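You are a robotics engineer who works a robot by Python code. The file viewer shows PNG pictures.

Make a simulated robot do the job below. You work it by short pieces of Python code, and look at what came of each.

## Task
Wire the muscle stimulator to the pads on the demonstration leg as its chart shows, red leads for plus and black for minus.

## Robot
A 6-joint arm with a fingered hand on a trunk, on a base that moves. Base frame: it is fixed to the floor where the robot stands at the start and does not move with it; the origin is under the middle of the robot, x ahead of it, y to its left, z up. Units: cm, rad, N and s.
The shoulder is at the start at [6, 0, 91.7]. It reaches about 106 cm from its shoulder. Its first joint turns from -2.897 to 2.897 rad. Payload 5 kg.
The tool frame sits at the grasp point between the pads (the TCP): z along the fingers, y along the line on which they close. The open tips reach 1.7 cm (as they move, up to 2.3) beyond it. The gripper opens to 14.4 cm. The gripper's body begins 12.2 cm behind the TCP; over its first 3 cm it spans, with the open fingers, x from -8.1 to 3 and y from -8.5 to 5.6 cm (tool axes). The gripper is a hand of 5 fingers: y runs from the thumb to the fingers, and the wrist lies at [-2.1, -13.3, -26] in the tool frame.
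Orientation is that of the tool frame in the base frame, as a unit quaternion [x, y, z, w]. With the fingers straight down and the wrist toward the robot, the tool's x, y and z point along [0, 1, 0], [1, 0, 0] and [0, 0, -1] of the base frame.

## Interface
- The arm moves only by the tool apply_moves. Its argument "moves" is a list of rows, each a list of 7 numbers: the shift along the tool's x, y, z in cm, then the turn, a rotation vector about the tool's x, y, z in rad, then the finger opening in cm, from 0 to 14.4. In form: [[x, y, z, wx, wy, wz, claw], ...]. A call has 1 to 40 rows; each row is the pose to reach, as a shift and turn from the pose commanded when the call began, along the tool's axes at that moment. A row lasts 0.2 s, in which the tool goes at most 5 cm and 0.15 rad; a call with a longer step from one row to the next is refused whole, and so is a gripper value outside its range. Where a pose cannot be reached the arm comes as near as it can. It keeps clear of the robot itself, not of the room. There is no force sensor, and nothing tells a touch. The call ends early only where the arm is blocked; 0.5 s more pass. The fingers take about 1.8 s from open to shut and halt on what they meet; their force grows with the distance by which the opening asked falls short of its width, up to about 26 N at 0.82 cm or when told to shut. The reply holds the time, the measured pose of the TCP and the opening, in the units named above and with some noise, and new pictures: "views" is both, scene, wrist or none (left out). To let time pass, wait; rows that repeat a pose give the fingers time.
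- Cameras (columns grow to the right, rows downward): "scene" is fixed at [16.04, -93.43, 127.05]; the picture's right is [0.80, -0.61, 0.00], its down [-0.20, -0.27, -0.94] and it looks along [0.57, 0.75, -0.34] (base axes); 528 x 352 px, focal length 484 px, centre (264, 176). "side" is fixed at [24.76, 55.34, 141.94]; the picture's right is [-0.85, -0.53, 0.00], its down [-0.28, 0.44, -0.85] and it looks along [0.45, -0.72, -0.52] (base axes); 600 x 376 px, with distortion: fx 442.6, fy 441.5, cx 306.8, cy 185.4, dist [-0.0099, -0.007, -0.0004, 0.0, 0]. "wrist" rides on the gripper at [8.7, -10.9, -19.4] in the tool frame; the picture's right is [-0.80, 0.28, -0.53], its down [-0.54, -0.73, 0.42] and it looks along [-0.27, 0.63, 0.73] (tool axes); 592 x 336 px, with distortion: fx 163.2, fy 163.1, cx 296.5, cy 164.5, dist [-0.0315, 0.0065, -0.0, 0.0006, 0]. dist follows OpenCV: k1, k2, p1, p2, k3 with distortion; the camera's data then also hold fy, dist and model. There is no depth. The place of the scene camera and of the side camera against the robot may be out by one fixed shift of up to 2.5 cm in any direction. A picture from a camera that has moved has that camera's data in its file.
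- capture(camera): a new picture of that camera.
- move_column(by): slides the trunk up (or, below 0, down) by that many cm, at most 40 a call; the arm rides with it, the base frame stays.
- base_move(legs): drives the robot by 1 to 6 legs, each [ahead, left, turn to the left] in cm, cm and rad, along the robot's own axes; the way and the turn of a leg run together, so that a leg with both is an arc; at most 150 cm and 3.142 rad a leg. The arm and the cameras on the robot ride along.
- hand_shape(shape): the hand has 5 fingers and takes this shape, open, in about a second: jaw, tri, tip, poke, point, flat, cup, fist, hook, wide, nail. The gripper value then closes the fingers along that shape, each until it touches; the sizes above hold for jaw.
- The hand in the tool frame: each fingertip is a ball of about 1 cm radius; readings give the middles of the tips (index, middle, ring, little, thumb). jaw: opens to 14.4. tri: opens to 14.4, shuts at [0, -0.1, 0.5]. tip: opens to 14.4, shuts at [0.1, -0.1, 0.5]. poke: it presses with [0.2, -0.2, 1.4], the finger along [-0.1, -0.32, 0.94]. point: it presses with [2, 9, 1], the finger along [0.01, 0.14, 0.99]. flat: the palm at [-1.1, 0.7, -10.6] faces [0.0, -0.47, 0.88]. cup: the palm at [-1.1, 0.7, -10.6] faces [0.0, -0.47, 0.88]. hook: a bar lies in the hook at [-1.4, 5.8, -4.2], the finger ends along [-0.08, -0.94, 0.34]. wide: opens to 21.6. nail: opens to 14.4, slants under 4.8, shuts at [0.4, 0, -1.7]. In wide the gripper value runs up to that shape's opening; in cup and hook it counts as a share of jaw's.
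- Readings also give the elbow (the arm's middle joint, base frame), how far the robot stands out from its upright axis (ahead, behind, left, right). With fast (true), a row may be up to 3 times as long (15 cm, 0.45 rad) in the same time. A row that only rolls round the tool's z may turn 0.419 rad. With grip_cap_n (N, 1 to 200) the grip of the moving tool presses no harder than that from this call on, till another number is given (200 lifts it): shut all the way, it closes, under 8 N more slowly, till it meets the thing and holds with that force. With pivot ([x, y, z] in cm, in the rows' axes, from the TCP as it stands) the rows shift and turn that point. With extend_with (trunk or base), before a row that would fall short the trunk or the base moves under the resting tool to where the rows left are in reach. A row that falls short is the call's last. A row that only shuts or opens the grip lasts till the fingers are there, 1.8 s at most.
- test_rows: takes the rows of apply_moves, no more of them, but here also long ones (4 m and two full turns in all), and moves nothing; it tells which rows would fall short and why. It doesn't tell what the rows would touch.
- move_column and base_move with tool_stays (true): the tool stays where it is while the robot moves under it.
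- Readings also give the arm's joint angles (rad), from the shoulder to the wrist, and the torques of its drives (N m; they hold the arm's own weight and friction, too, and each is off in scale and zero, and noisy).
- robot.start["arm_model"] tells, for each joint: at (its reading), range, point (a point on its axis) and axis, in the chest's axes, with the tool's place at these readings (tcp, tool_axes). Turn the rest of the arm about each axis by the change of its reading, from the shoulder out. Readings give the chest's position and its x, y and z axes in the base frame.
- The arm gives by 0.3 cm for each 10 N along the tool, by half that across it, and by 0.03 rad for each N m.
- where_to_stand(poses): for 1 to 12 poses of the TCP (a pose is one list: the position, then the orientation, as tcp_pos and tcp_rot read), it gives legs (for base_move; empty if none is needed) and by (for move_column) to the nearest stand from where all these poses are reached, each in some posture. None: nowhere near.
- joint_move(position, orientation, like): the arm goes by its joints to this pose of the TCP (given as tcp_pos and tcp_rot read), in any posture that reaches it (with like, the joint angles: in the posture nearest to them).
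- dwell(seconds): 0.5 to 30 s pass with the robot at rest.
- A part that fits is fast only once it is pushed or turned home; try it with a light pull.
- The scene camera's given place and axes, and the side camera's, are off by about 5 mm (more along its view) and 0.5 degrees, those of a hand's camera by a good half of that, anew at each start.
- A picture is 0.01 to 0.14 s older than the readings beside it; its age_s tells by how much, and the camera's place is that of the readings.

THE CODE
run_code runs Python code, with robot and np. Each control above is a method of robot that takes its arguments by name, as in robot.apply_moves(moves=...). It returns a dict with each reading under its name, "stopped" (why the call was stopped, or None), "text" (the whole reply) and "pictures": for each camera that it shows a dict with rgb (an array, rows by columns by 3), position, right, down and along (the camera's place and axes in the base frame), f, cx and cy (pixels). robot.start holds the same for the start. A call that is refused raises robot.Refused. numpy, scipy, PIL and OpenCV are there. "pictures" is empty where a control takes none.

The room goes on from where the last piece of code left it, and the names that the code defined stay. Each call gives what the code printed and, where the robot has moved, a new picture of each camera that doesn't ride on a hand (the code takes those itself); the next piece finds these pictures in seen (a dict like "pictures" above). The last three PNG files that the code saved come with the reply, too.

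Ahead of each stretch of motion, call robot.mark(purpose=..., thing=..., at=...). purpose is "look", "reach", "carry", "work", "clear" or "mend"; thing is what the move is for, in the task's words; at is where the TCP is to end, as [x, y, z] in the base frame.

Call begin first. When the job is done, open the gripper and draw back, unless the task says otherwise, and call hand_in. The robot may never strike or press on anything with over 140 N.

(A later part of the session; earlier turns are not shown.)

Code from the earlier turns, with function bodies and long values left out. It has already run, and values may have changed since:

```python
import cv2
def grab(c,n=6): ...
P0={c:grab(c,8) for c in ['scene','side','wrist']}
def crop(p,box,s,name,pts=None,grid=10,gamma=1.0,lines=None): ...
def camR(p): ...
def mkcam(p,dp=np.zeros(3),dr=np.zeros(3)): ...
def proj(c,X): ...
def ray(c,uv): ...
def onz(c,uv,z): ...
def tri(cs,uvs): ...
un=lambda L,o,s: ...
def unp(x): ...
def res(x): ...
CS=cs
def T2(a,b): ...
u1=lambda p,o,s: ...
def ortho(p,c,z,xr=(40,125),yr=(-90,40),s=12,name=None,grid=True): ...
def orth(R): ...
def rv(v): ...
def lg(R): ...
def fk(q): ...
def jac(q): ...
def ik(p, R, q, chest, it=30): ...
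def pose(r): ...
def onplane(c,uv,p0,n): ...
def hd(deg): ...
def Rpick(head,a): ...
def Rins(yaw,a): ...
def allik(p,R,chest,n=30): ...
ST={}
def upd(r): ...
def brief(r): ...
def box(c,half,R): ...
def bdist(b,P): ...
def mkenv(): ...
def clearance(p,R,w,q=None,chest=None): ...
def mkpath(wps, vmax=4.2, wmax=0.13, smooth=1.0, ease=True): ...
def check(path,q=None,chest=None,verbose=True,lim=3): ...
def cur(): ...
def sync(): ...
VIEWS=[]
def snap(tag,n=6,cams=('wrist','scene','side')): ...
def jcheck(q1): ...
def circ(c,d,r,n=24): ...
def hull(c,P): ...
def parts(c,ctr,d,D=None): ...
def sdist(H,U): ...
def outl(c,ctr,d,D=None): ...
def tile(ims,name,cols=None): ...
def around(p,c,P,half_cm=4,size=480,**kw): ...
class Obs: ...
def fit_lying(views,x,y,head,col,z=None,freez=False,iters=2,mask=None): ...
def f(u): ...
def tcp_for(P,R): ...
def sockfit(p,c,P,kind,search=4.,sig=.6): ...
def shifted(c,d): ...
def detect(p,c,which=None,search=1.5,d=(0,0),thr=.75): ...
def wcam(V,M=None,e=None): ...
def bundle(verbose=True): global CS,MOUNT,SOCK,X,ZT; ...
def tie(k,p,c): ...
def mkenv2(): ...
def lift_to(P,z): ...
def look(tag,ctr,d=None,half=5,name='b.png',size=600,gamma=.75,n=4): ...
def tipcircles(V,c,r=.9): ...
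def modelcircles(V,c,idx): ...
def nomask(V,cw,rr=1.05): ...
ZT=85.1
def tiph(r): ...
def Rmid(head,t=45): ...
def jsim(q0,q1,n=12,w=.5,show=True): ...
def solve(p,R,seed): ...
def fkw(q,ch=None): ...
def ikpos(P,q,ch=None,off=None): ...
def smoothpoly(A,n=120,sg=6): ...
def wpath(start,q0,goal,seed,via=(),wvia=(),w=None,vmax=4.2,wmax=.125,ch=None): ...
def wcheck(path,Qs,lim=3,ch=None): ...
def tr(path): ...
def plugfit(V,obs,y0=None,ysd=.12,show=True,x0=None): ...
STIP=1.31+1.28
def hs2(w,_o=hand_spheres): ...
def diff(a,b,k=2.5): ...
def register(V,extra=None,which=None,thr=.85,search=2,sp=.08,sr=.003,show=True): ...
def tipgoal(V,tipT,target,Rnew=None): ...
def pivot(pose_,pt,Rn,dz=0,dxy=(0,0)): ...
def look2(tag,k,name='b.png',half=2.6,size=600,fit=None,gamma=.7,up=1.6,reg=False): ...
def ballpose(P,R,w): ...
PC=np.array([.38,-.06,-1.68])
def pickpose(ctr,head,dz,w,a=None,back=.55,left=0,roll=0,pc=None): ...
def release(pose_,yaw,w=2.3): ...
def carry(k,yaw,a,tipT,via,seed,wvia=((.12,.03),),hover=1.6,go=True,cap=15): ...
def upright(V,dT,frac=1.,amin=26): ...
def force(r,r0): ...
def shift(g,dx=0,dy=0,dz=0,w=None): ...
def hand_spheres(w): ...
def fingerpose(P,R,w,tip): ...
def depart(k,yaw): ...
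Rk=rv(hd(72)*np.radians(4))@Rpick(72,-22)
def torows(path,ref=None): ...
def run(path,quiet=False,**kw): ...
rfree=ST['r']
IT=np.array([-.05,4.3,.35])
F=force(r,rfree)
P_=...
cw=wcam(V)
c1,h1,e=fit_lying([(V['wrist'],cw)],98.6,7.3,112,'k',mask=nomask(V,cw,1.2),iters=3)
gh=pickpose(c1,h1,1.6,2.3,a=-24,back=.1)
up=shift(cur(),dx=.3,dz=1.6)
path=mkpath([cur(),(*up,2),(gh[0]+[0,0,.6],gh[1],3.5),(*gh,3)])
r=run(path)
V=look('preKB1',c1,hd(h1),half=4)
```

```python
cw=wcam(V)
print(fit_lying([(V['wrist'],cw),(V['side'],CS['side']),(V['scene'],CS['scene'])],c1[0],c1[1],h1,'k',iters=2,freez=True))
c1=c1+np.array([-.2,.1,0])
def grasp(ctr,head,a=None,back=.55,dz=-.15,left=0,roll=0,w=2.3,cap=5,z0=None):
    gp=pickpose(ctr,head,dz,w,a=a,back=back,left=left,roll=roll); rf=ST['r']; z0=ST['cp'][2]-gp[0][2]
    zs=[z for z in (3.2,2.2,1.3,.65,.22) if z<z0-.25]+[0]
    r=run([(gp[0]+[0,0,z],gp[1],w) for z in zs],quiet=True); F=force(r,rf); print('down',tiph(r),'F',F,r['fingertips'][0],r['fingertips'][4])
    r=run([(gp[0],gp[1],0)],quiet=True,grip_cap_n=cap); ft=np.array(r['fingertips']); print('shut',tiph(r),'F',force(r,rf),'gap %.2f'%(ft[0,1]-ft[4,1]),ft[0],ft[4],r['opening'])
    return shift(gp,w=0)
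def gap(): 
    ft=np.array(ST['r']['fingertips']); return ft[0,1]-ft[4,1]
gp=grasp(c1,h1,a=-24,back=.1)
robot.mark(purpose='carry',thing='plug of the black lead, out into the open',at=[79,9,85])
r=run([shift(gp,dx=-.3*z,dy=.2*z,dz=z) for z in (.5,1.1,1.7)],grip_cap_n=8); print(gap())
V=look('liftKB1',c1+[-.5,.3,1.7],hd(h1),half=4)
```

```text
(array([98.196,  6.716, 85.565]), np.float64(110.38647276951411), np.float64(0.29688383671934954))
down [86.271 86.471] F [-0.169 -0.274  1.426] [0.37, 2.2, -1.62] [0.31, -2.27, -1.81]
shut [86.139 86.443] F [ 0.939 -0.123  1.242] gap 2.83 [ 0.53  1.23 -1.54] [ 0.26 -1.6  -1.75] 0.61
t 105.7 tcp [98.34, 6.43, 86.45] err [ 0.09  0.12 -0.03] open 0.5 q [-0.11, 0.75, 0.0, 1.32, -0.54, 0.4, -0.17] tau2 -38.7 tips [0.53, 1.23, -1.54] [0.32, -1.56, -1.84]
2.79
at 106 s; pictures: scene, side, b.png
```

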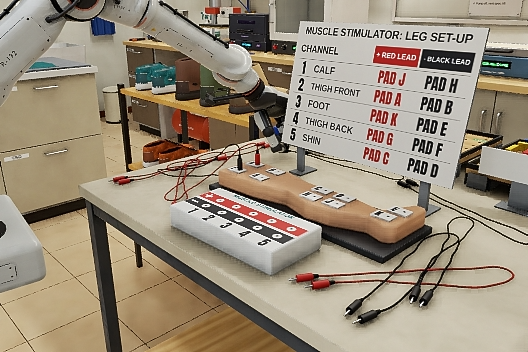

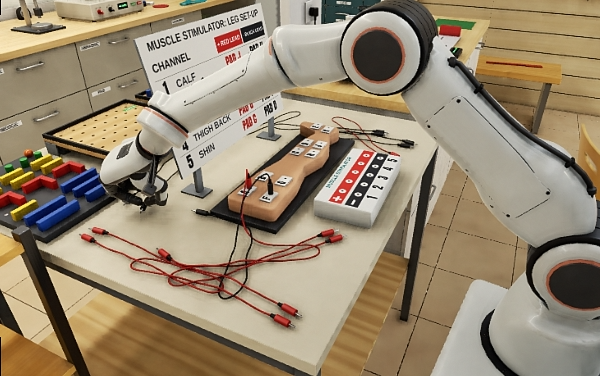

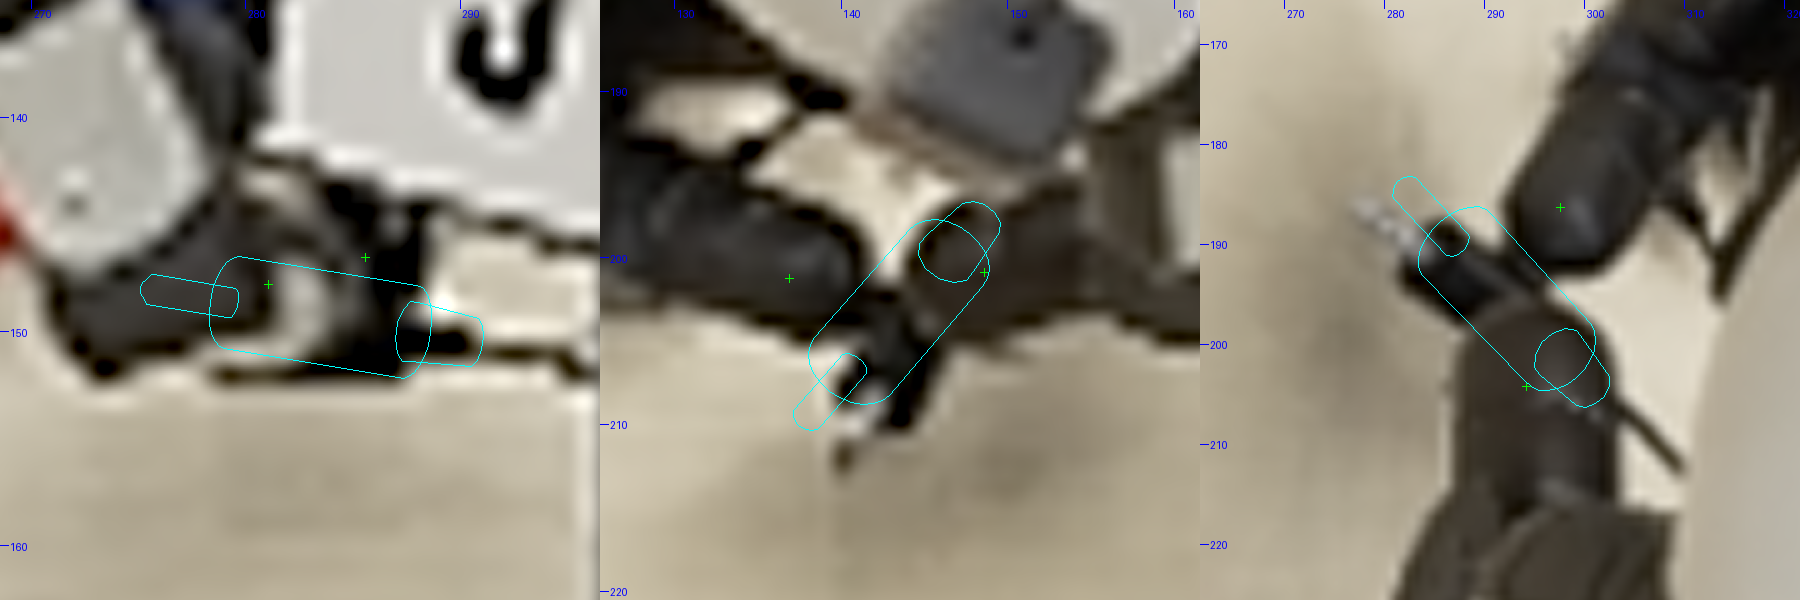

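```python
def pp(x_,y_,dz,head,a,w=0): return pickpose([x_,y_,0],head,dz,w,a=a,back=0)
wps=[cur(),pp(91,8,3,105,-18),pp(84,8.5,3.6,75,-8),pp(83.5,11.5,3.4,38,-3),pp(88,12.5,2,12,0),(*pp(91.7,12.3,.25,3,0),1.5),(*pp(91.7,12.3,-.05,3,0),3)]
path=mkpath(wps,smooth=2,vmax=3); _=check(path,lim=3)
if tr(path):
    r=run(path); print(tiph(r),gap())
    V=look('setKB1',np.array([92,12.3,85.5]),hd(3),half=4)
```

```text
rows 22 ikerr 0.00 limit margin [2.52 0.95 0.68 1.66 1.02 1.57] min|q6| 0.40 maxstep 0.20 qend [-0.32  1.11  0.    0.71 -1.2   1.85  1.35]
  near: {'table': (0.06, 0, 21), 'chart': (0.92, 14, 4)}
every row is in reach
t 110.5 tcp [91.33, 12.2, 84.59] err [ 0.01 -0.02  0.01] open 0.0 q [-0.32, 1.1, 0.0, 0.72, -1.2, 1.84, 1.35] tau2 -41.5 tips [0.5, 0.58, -1.48] [0.26, -1.06, -1.74]
[86.07 86.33] 1.6400000000000001
at 112 s; pictures: scene, side, b.png
```

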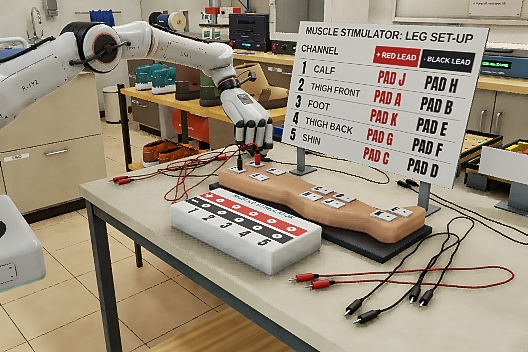

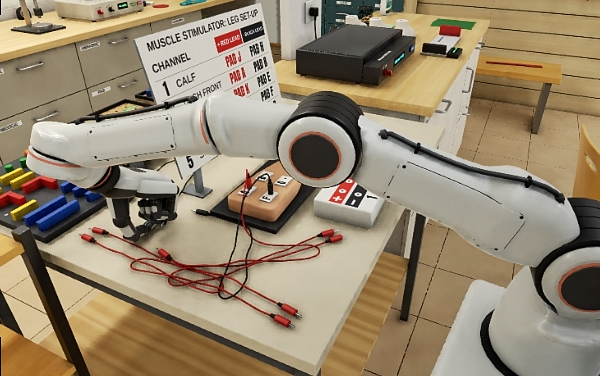

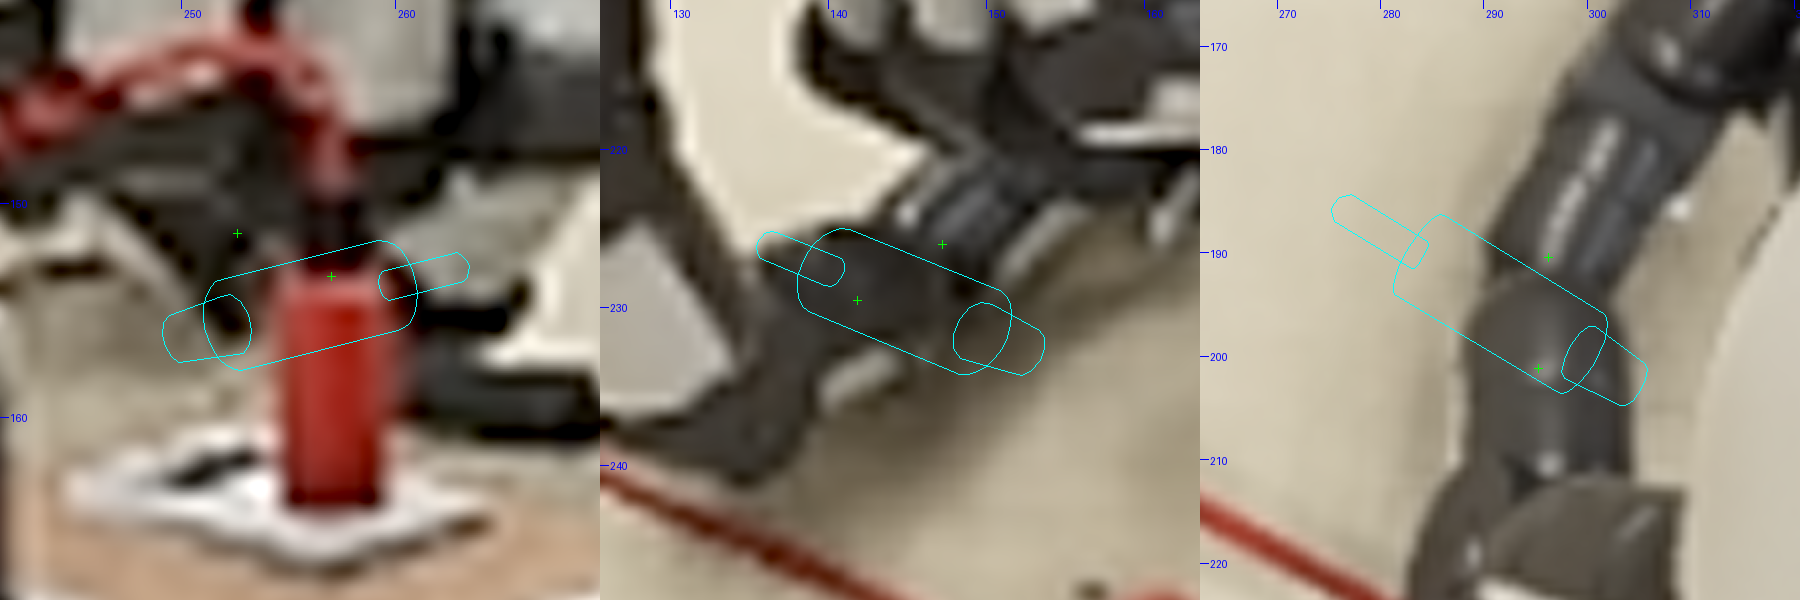

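```python
crop(V['wrist'],(150,60,450,300),5,'a.png',grid=20)
crop(V['scene'],(220,130,400,200),9,'b.png',gamma=.8)
def moved(c,box):
    a=P0[c]['img'][box[1]:box[3],box[0]:box[2],1]; b=VIEWS[-1][c]['img'][box[1]:box[3],box[0]:box[2],1]
    return np.round(cv2.phaseCorrelate(a.astype(np.float32),b.astype(np.float32),cv2.createHanningWindow(a.shape[::-1],cv2.CV_32F))[0],2)
print('chart',moved('scene',(320,40,460,150)),'stim',moved('scene',(180,200,300,260)),'foot',moved('scene',(340,200,430,260)))
```

```text
chart [ 0. -0.] stim [-0.02 -0.01] foot [-0.03  0.  ]
at 112 s; pictures: a.png, b.png
```

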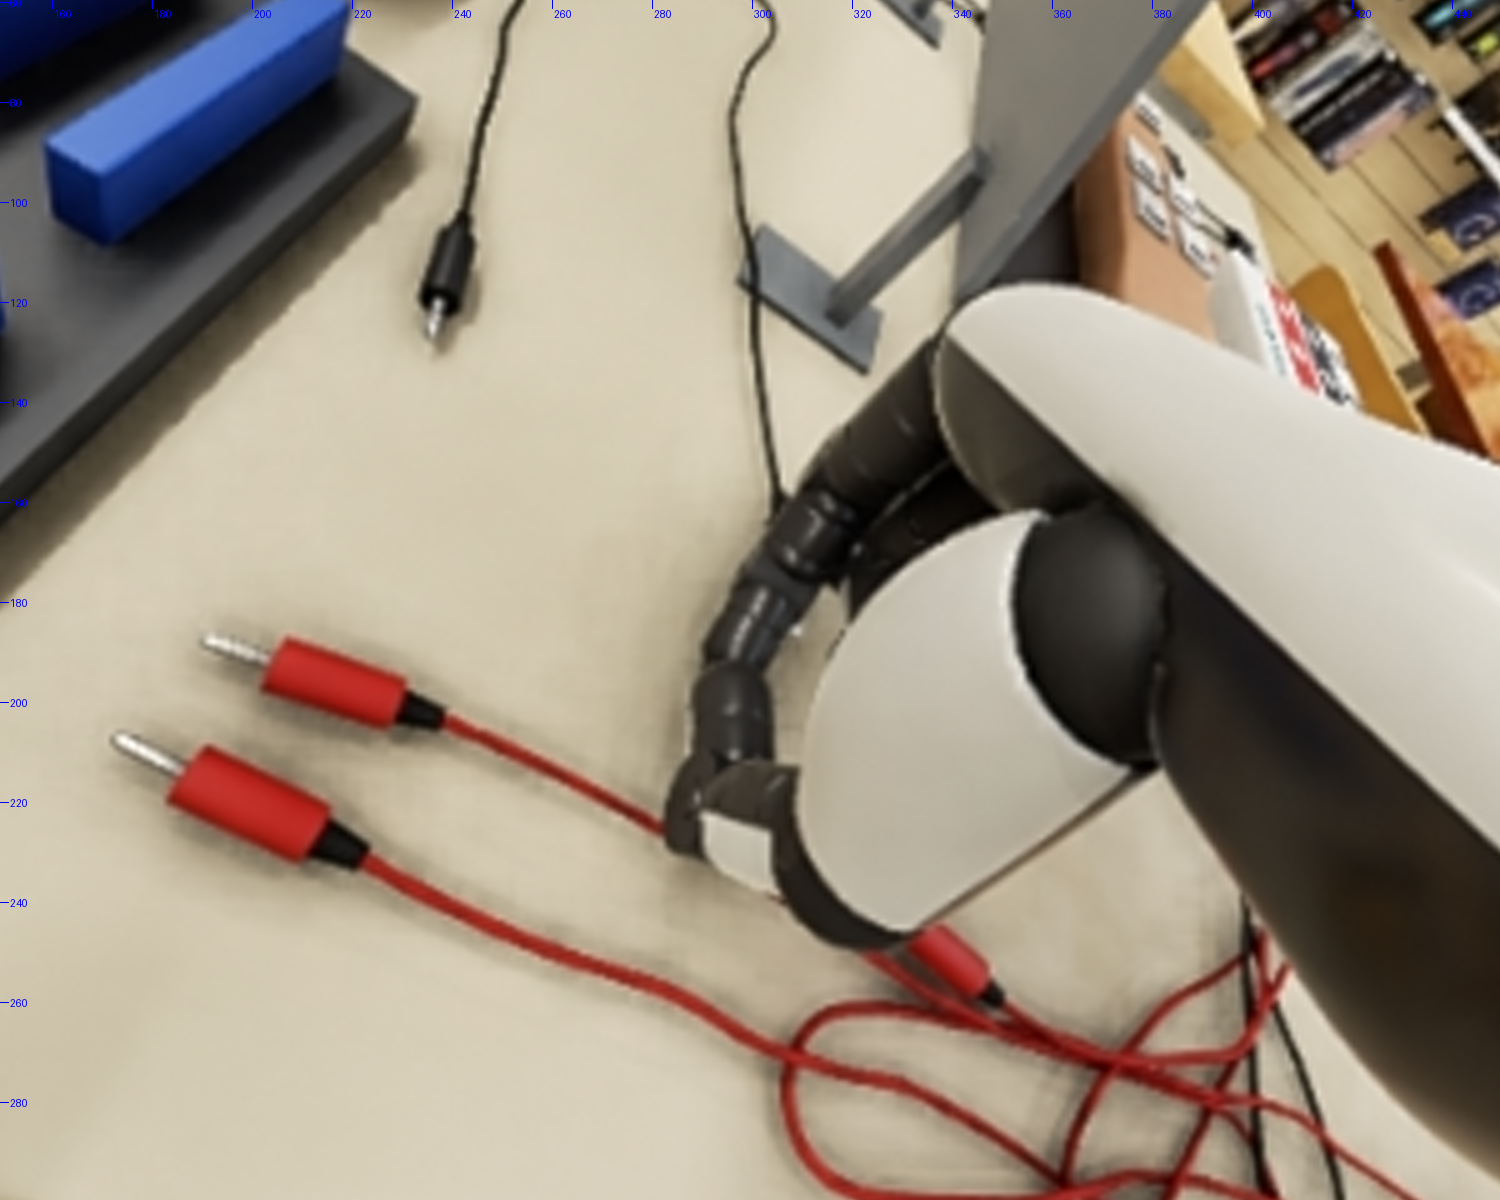

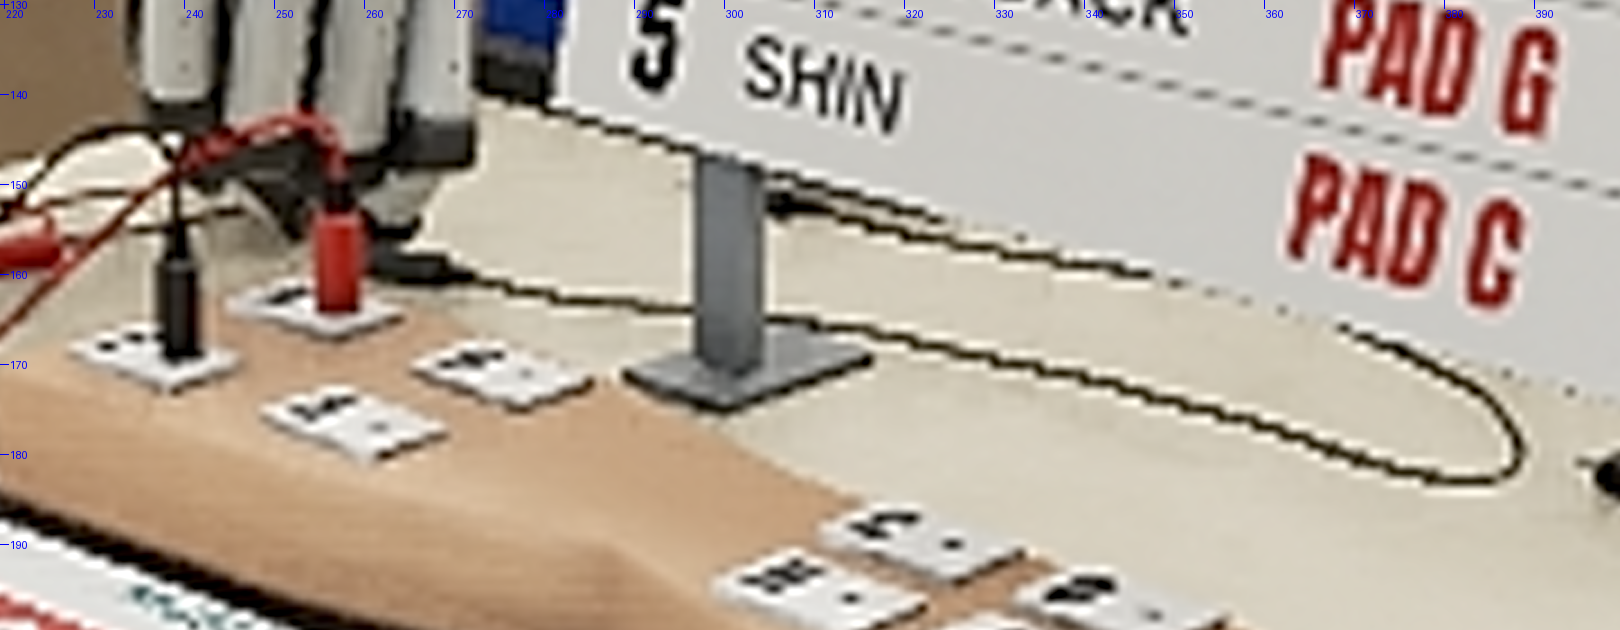

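```python
cw=wcam(V); Q=onz(cw,np.array([[304.3,158.5],[309,185.5]]),ZT+.6); print(Q,np.linalg.norm(Q[0]-Q[1]))
dd=Q[1]-Q[0]; h1=np.degrees(np.arctan2(dd[1],dd[0])); c1=Q[1]-hd(h1)*STIP; print(c1,h1, onz(CS['scene'],np.array([272,160.3]),ZT+.6))
ARCS={'A':[(78.8,-6.2,94),(78.4,-5.2,95.8),(76,-2.5,95),(73.5,.5,90),(70,2.5,85.3)],'F':[(73.5,-6.9,94),(73.3,-5.5,96.3),(72.5,-2,95.5),(71,3,90),(69.5,9,86)]}
LOOSE={'KA2':([86.8,1.2,85.5],10),'RC1':([83.3,15.4,85.5],-12),'RA1':([99.5,20.3,85.5],2),'RA2':([99.5,17.6,85.5],5),'KB2':([104.3,6.2,85.5],110)}
_clear0=clearance
def segd(P,a,b):
    v=b-a; t=np.clip((P-a)@v/(v@v),0,1); return np.linalg.norm(P-a-t[:,None]*v,axis=1)
def clearance(p,R,w,q=None,chest=None):
    out=_clear0(p,R,w,q,chest); S,rad=hand_spheres(w); P=S@R.T+p
    for k,A in ARCS.items():
        A=np.array(A,float); d=np.min([segd(P,a,b) for a,b in zip(A[:-1],A[1:])],0)-rad-.2; out['arc'+k]=(d.min(),int(d.argmin()))
    for k,(c,h) in LOOSE.items():
        c=np.array(c,float); d=segd(P,c-hd(h)*1.3,c+hd(h)*1.6)-rad-.6; out[k]=(d.min(),int(d.argmin()))
    return out
def near(g,q=None,lim=2.5): return {k:(round(float(v[0]),1),v[1]) for k,v in clearance(*g[:3],q,ST['chest']).items() if v[0]<lim and k!='table'}
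for P_,hh in [([78,9.5,0],145),([79,9,0],155),([80,9,0],150),([79,10,0],135),([89.5,12.5,0],75)]:
    g=pickpose(P_,hh,-.15,2.3); S=allik(g[0],g[1],ST['chest'],12); print(P_,hh,[q.round(1).tolist() for q in S],near(g,S[0]))
for a in (-15,-25,-35): g=pickpose(c1,h1,-.15,2.3,a=a,back=.1); print(a,near(g))
```

```text
[[92.424  5.277 85.509]
 [90.006  9.238 85.509]] 4.640632733257597
[91.355  7.027 85.509] 121.40328179104827 [92.459  5.63  85.509]
[78, 9.5, 0] 145 [[0.2, 0.9, 0.0, 1.2, -1.8, -1.6, 2.3], [0.2, 0.9, 0.0, 1.2, 0.4, 1.6, -1.8]] {'plate': (1.9, 13), 'leg': (2.0, 11), 'chart': (2.0, 22), 'plugA': (2.3, 24), 'arcA': (1.7, 24), 'KA2': (2.1, 13), 'RC1': (2.3, 1)}
[79, 9, 0] 155 [[0.2, 1.0, 0.0, 1.0, 0.2, 1.9, -1.9], [0.2, 1.0, 0.0, 1.0, -1.8, -1.9, 2.4]] {'plate': (1.7, 8), 'leg': (1.7, 10), 'chart': (0.1, 35), 'KA2': (2.5, 13), 'RC1': (2.2, 1)}
[80, 9, 0] 150 [[0.2, 1.0, 0.0, 1.0, 0.3, 1.8, -1.8], [0.2, 1.0, 0.0, 1.0, -1.8, -1.8, 2.4]] {'plate': (1.7, 8), 'leg': (1.6, 10), 'chart': (-0.3, 22), 'KA2': (1.8, 13), 'RC1': (2.2, 1)}
[79, 10, 0] 135 [[0.2, 0.8, 0.0, 1.4, 0.5, 1.4, -1.7], [0.2, 0.8, 0.0, 1.4, -1.8, -1.4, 2.3]] {'plate': (1.4, 13), 'leg': (2.2, 24), 'chart': (2.3, 22), 'plugA': (1.5, 24), 'arcA': (0.7, 24), 'KA2': (1.6, 13), 'RC1': (2.2, 1)}
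[89.5, 12.5, 0] 75 [[0.0, 0.6, 0.0, 1.8, -1.4, -0.4, 2.1], [0.0, 0.6, 0.0, 1.8, 1.6, 0.4, -1.2]] {'plate': (2.3, 13), 'leg': (1.7, 22), 'chart': (1.9, 21), 'arcA': (2.4, 25), 'KA2': (0.2, 14), 'RC1': (1.4, 7)}
-15 {'plate': (2.2, 8), 'chart': (0.5, 22), 'KA2': (2.0, 8)}
-25 {'plate': (2.3, 8), 'chart': (1.7, 13), 'KA2': (2.2, 8)}
-35 {'plate': (2.4, 8), 'KA2': (2.4, 8)}
at 112 s; pictures: none, as the robot has not moved
```

```python
gh=pickpose(c1,h1,1.8,2.3,a=-32,back=.3)
robot.mark(purpose='mend',thing='plug of the black lead that slipped',at=(gh[0]-[0,0,2]).tolist())
path,Qs=wpath(cur(),ST['q'],gh,[-.1,.7,0,1.4,-.5,.4,-.2],via=[(.2,[91,12.5,89.5]),(.7,[90.5,10,90])],wvia=[(.12,.01)],w=[(.15,0),(.5,2.3)])
wcheck(path,Qs,2.5)
if tr(path):
    r=run(path); print(tiph(r))
    V=look('preKB1b',c1,hd(h1),half=4)
    cw=wcam(V); print(fit_lying([(V['wrist'],cw)],c1[0],c1[1],h1,'k',iters=2,mask=nomask(V,cw)))
```

```text
rows 20 margin [2.53 1.   0.74 1.66 1.04 1.67] q6 [1.82 0.18] qend [-0.12  0.57  0.    1.67 -1.07  0.18  0.29]
  near: {'table': (1.54, 0, 0), 'chart': (2.35, 13, 19)}
every row is in reach
t 117.3 tcp [92.17, 5.75, 86.89] err [-0.02 -0.02  0.  ] open 2.28 q [-0.12, 0.56, 0.0, 1.67, -1.05, 0.18, 0.28] tau2 -34.6 tips [0.4, 2.18, -1.56] [0.3, -2.34, -1.77]
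[87.994 88.235]
(array([91.298,  7.396, 85.509]), np.float64(118.68474650479419), np.float64(0.17419479562024406))
at 117 s; pictures: scene, side, b.png
```

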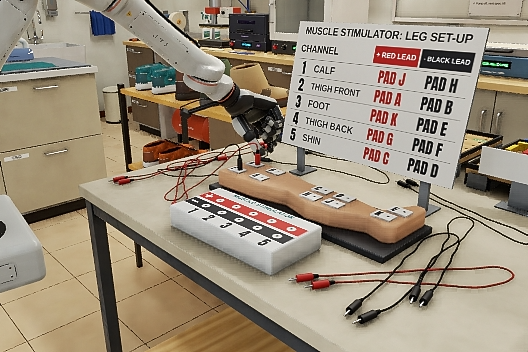

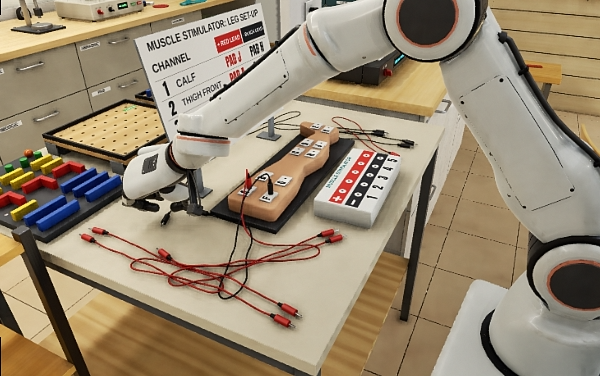

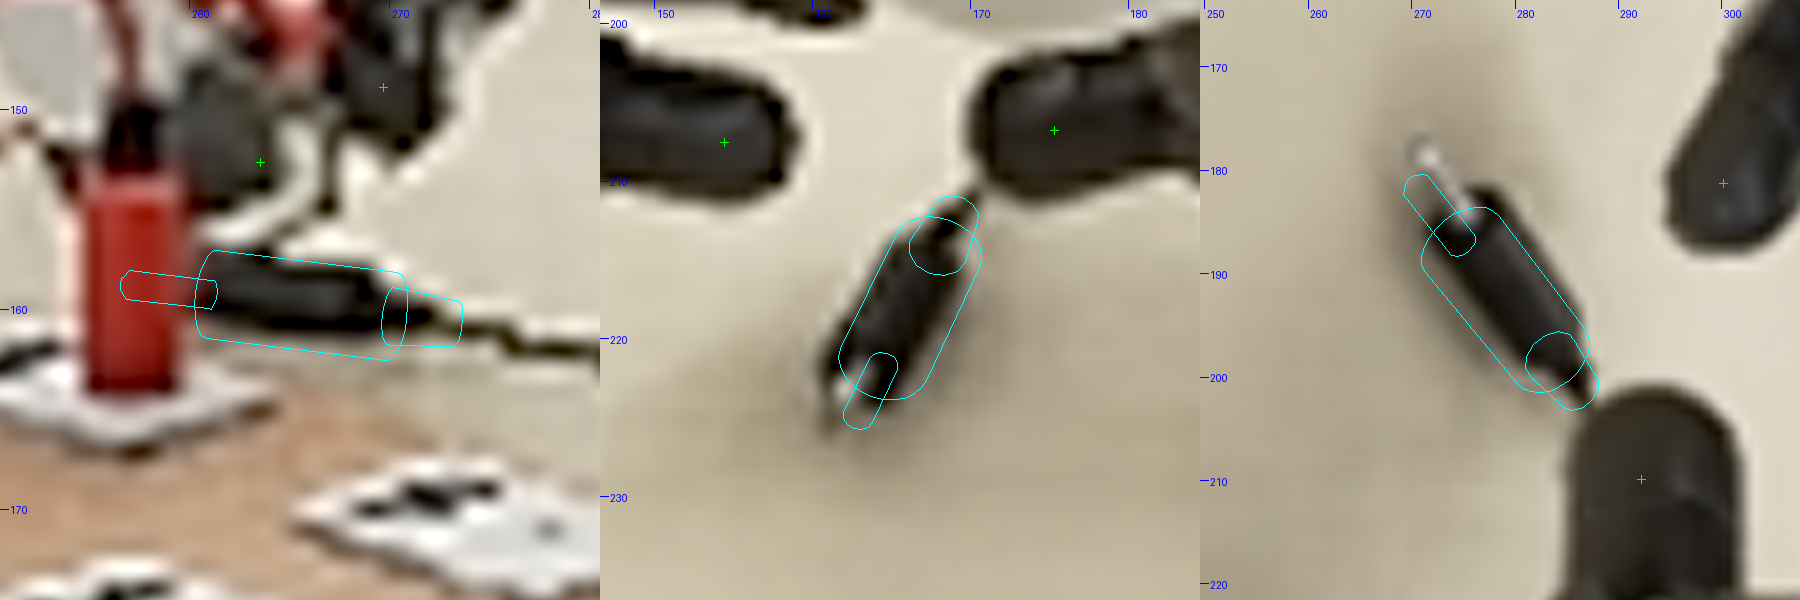

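```python
c1=np.array([91.3,7.4,85.5])
gp=grasp(c1,119,a=-32,back=.2,dz=-.4)
goal=pp(77.7,9.7,-.1,145,-18)
path,Qs=wpath(cur(),ST['q'],goal,[0,.3,0,2.1,-1.5,-.4,1.3],via=[(.15,[90,7.8,86.9]),(.8,[80,9.4,86.9])],vmax=2.2)
wcheck(path,Qs,2); print([(round(float(np.degrees(np.arcsin(R_[2,1])))),round(float((p_+R_@PC)[2]),1)) for p_,R_,w_ in path]); tr(path)
V=look('grKB1b',c1,hd(116),half=4)
```

```text
down [86.108 86.271] F [2.081 0.437 4.412] [0.43, 2.09, -1.66] [0.3, -2.34, -1.77]
shut [86.128 86.406] F [5.159 2.05  3.901] gap 3.17 [ 0.4   1.59 -1.53] [ 0.34 -1.58 -1.83] 1.34
rows 9 margin [2.73 1.49 0.56 1.01 2.4  1.84] q6 [ 0.17 -0.46] qend [ 0.01  0.36  0.    2.   -1.85 -0.46  1.16]
  near: {'table': (0.01, 0, 8)}
[(1, 86.4), (1, 86.9), (1, 86.9), (1, 86.9), (1, 86.9), (1, 86.9), (1, 86.7), (0, 86.4), (0, 86.2)]
every row is in reach
at 119 s; pictures: scene, side, b.png
```

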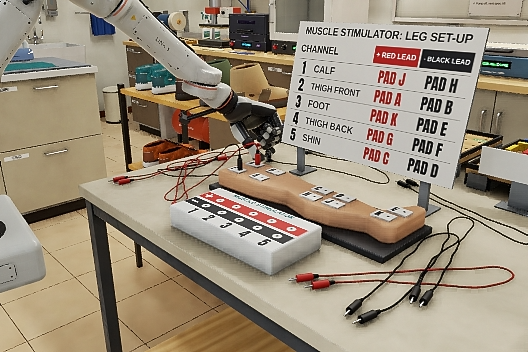

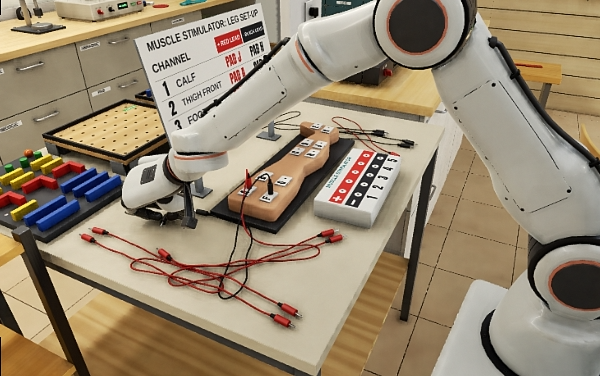

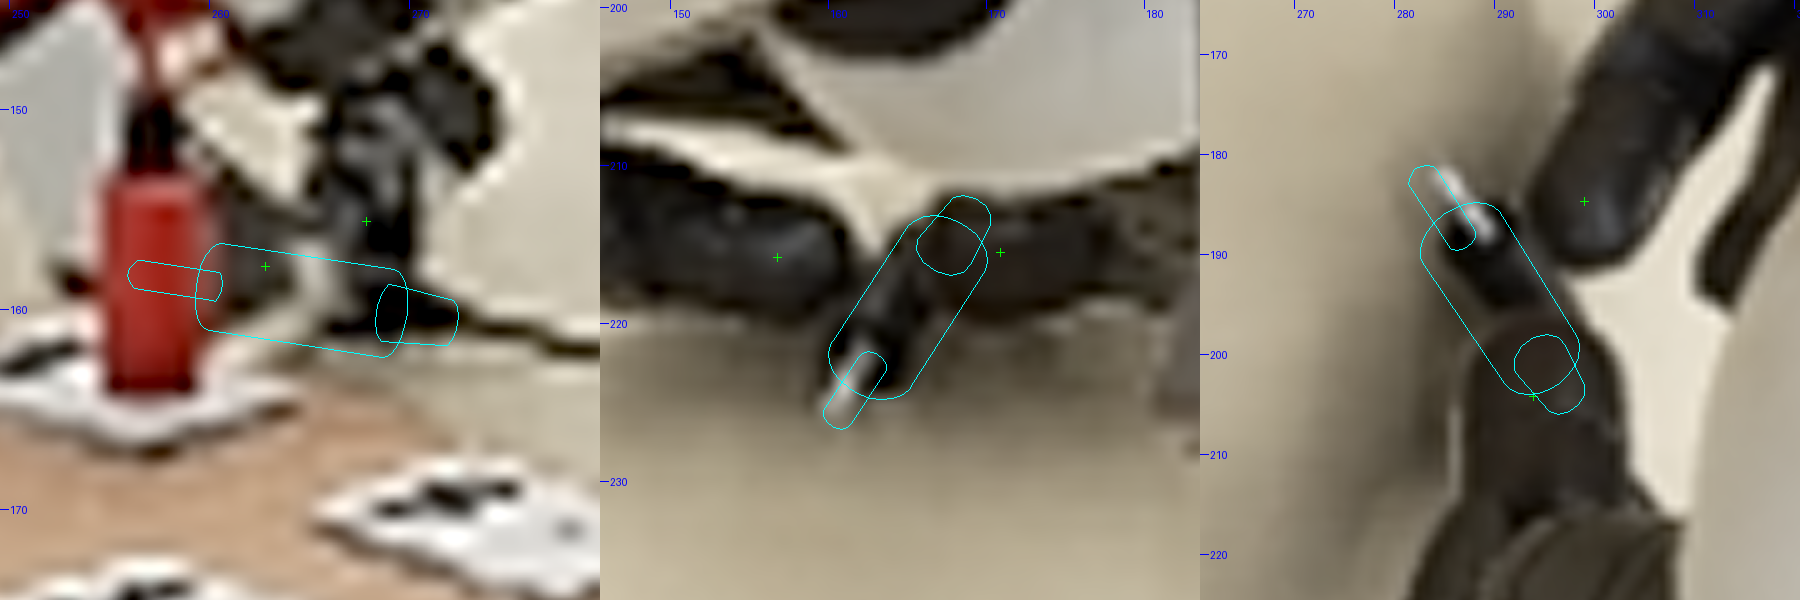

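```python
r=run([shift(gp,dz=.15),shift(gp,dz=.25),shift(gp,dz=.3)],grip_cap_n=12); print(tiph(r),gap())
path,Qs=wpath(cur(),ST['q'],goal,[0,.3,0,2.1,-1.5,-.4,1.3],via=[(.15,[90,7.8,86.9]),(.8,[80,9.4,86.9])],vmax=2.2)
robot.mark(purpose='carry',thing='plug of the black lead, out into the open',at=goal[0].tolist())
if gap()>2.4 and tr(path):
    r=run(path); print(tiph(r),gap())
V=look('setKB1b',np.array([77.7,9.7,85.5]),hd(145),half=4)
```

```text
t 120.5 tcp [92.08, 6.26, 85.03] err [0.04 0.07 0.04] open 0.64 q [-0.14, 0.6, 0.0, 1.67, -1.3, 0.22, 0.55] tau2 -33.6 tips [0.51, 1.3, -1.62] [0.26, -1.42, -1.88]
[86.131 86.49 ] 2.7199999999999998
every row is in reach
t 122.9 tcp [78.43, 9.31, 84.79] err [-0.03  0.07  0.06] open 0.0 q [0.0, 0.35, 0.0, 2.0, -1.87, -0.46, 1.17] tau2 -27.0 tips [0.65, 0.74, -1.6] [0.41, -0.89, -1.88]
[86.107 86.454] 1.63
at 123 s; pictures: scene, side, b.png
```

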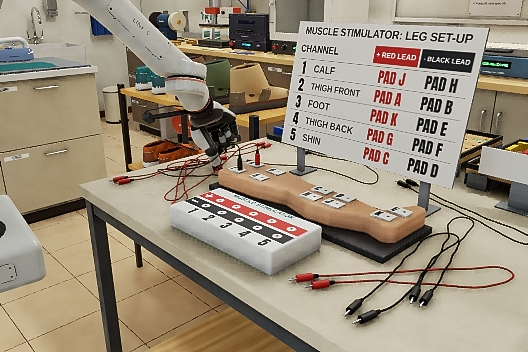

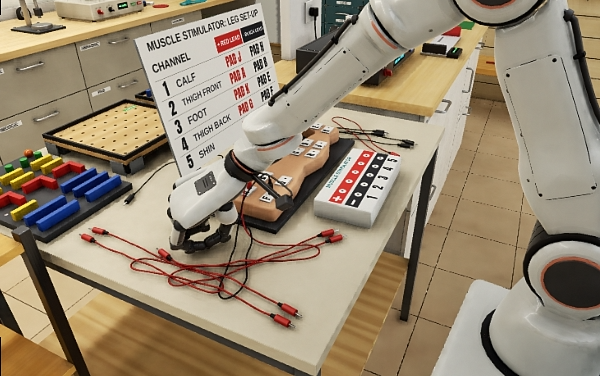

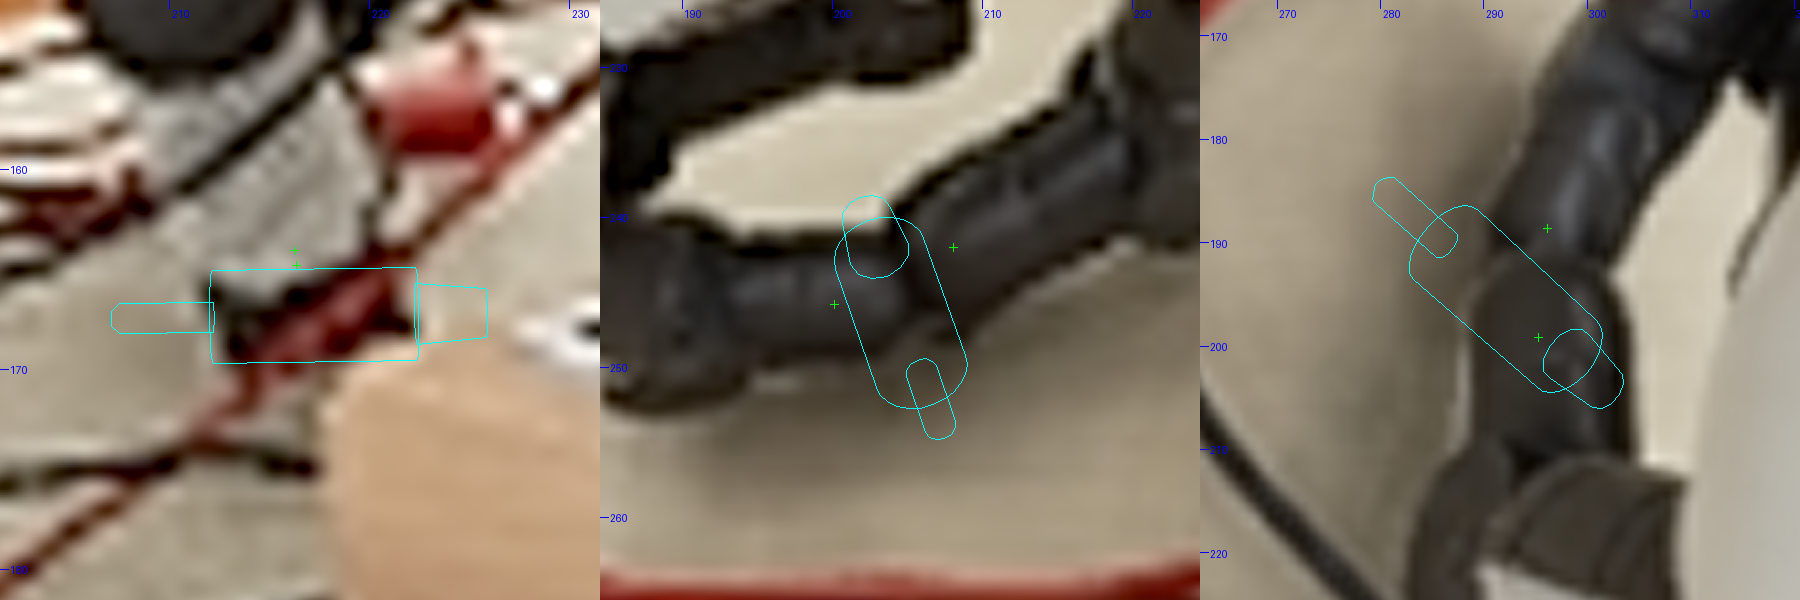

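```python
crop(V['wrist'],(200,60,500,300),5,'a.png',grid=20)
crop(V['scene'],(220,130,400,200),9,'b.png',gamma=.8)
crop(V['side'],(110,150,250,260),9,'c.png',gamma=.8)
```

```text
at 123 s; pictures: a.png, b.png, c.png
```

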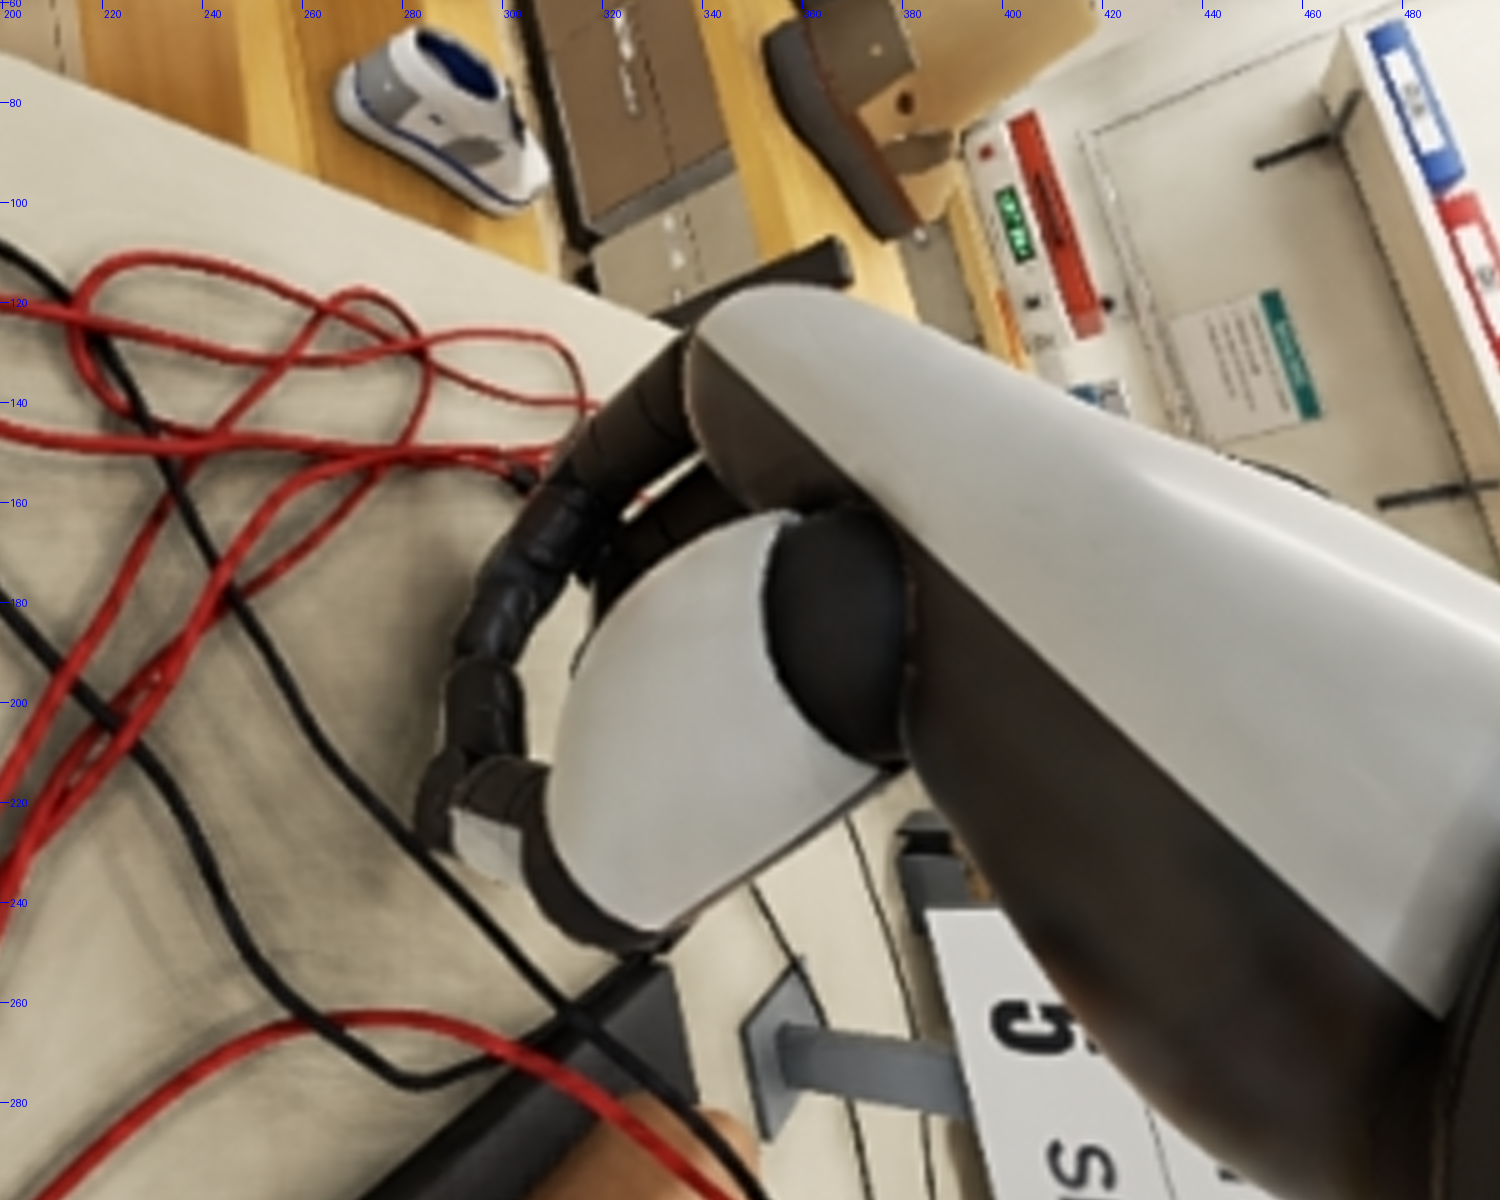

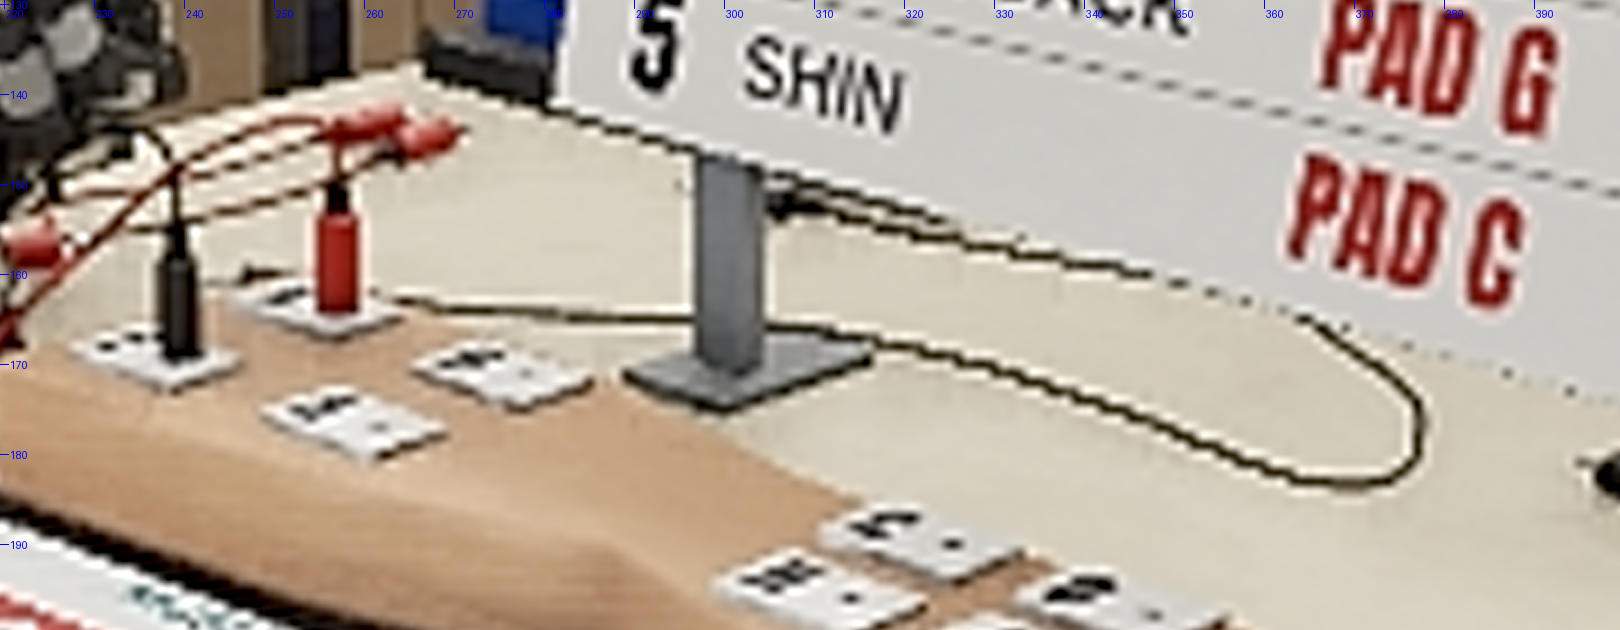

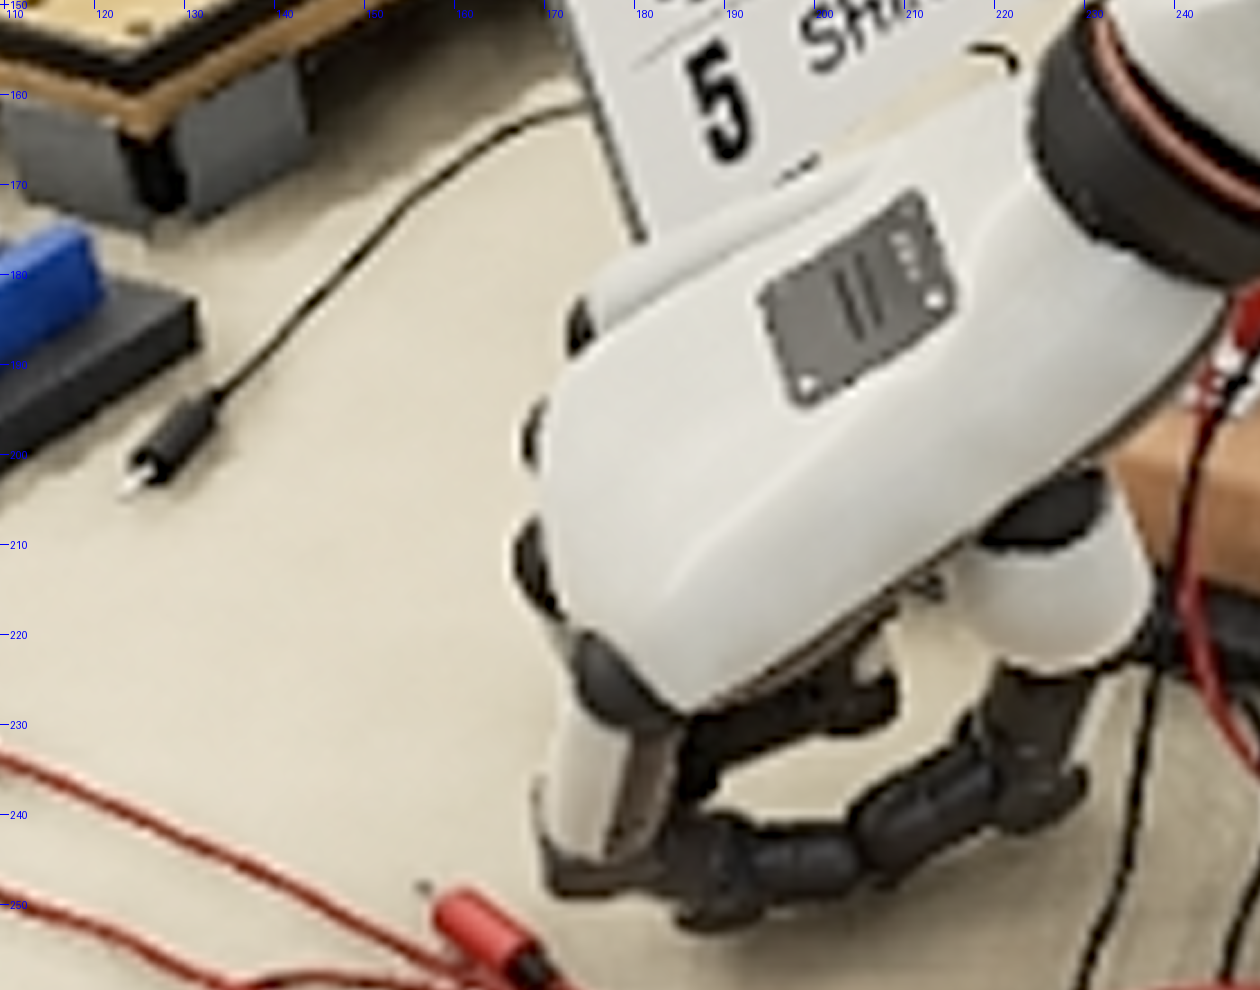

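```python
import inspect
V=snap('state',6)
crop(V['scene'],(130,60,480,300),4,'a.png',grid=20,gamma=.8)
crop(V['side'],(100,60,500,330),3.5,'b.png',grid=20,gamma=.8)
crop(V['wrist'],(0,0,592,336),2.5,'c.png',grid=20,gamma=.8)
print(ST['r']['text'])
```

```text
t: 122.9
tcp_pos: [78.43, 9.31, 84.79]
tcp_rot: [0.298, 0.942, -0.049, 0.149]
opening: 0.0
shape: nail
fingertips: [[0.65, 0.74, -1.6], [-1.24, -0.53, -8.12], [-3.53, -0.77, -9.16], [-5.21, -0.78, -9.89], [0.41, -0.89, -1.88]]
joint angles: [0.005, 0.354, 0.0, 2.002, -1.866, -0.456, 1.173]
joint torques: [-0.55, -26.98, 0.54, -12.66, 1.02, 0.1, -0.02]
elbow: [34.08, 2.04, 136.48]
joints allow a turn about the tool's z of: [0.175, -2.618]
trunk travel left (down, up): [-45.6, 13.4]
robot x, y, heading: [11.71, 2.24, 0.002]
stands out: [72.1, 31.9, 31.9, 31.9]
chest position: [12.17, 2.13, 104.62]
chest axes: [[1.0, 0.0, -0.0011], [0.0, 1.0, -0.0005], [0.0011, 0.0005, 1.0]]
at 123 s; pictures: a.png, b.png, c.png
```

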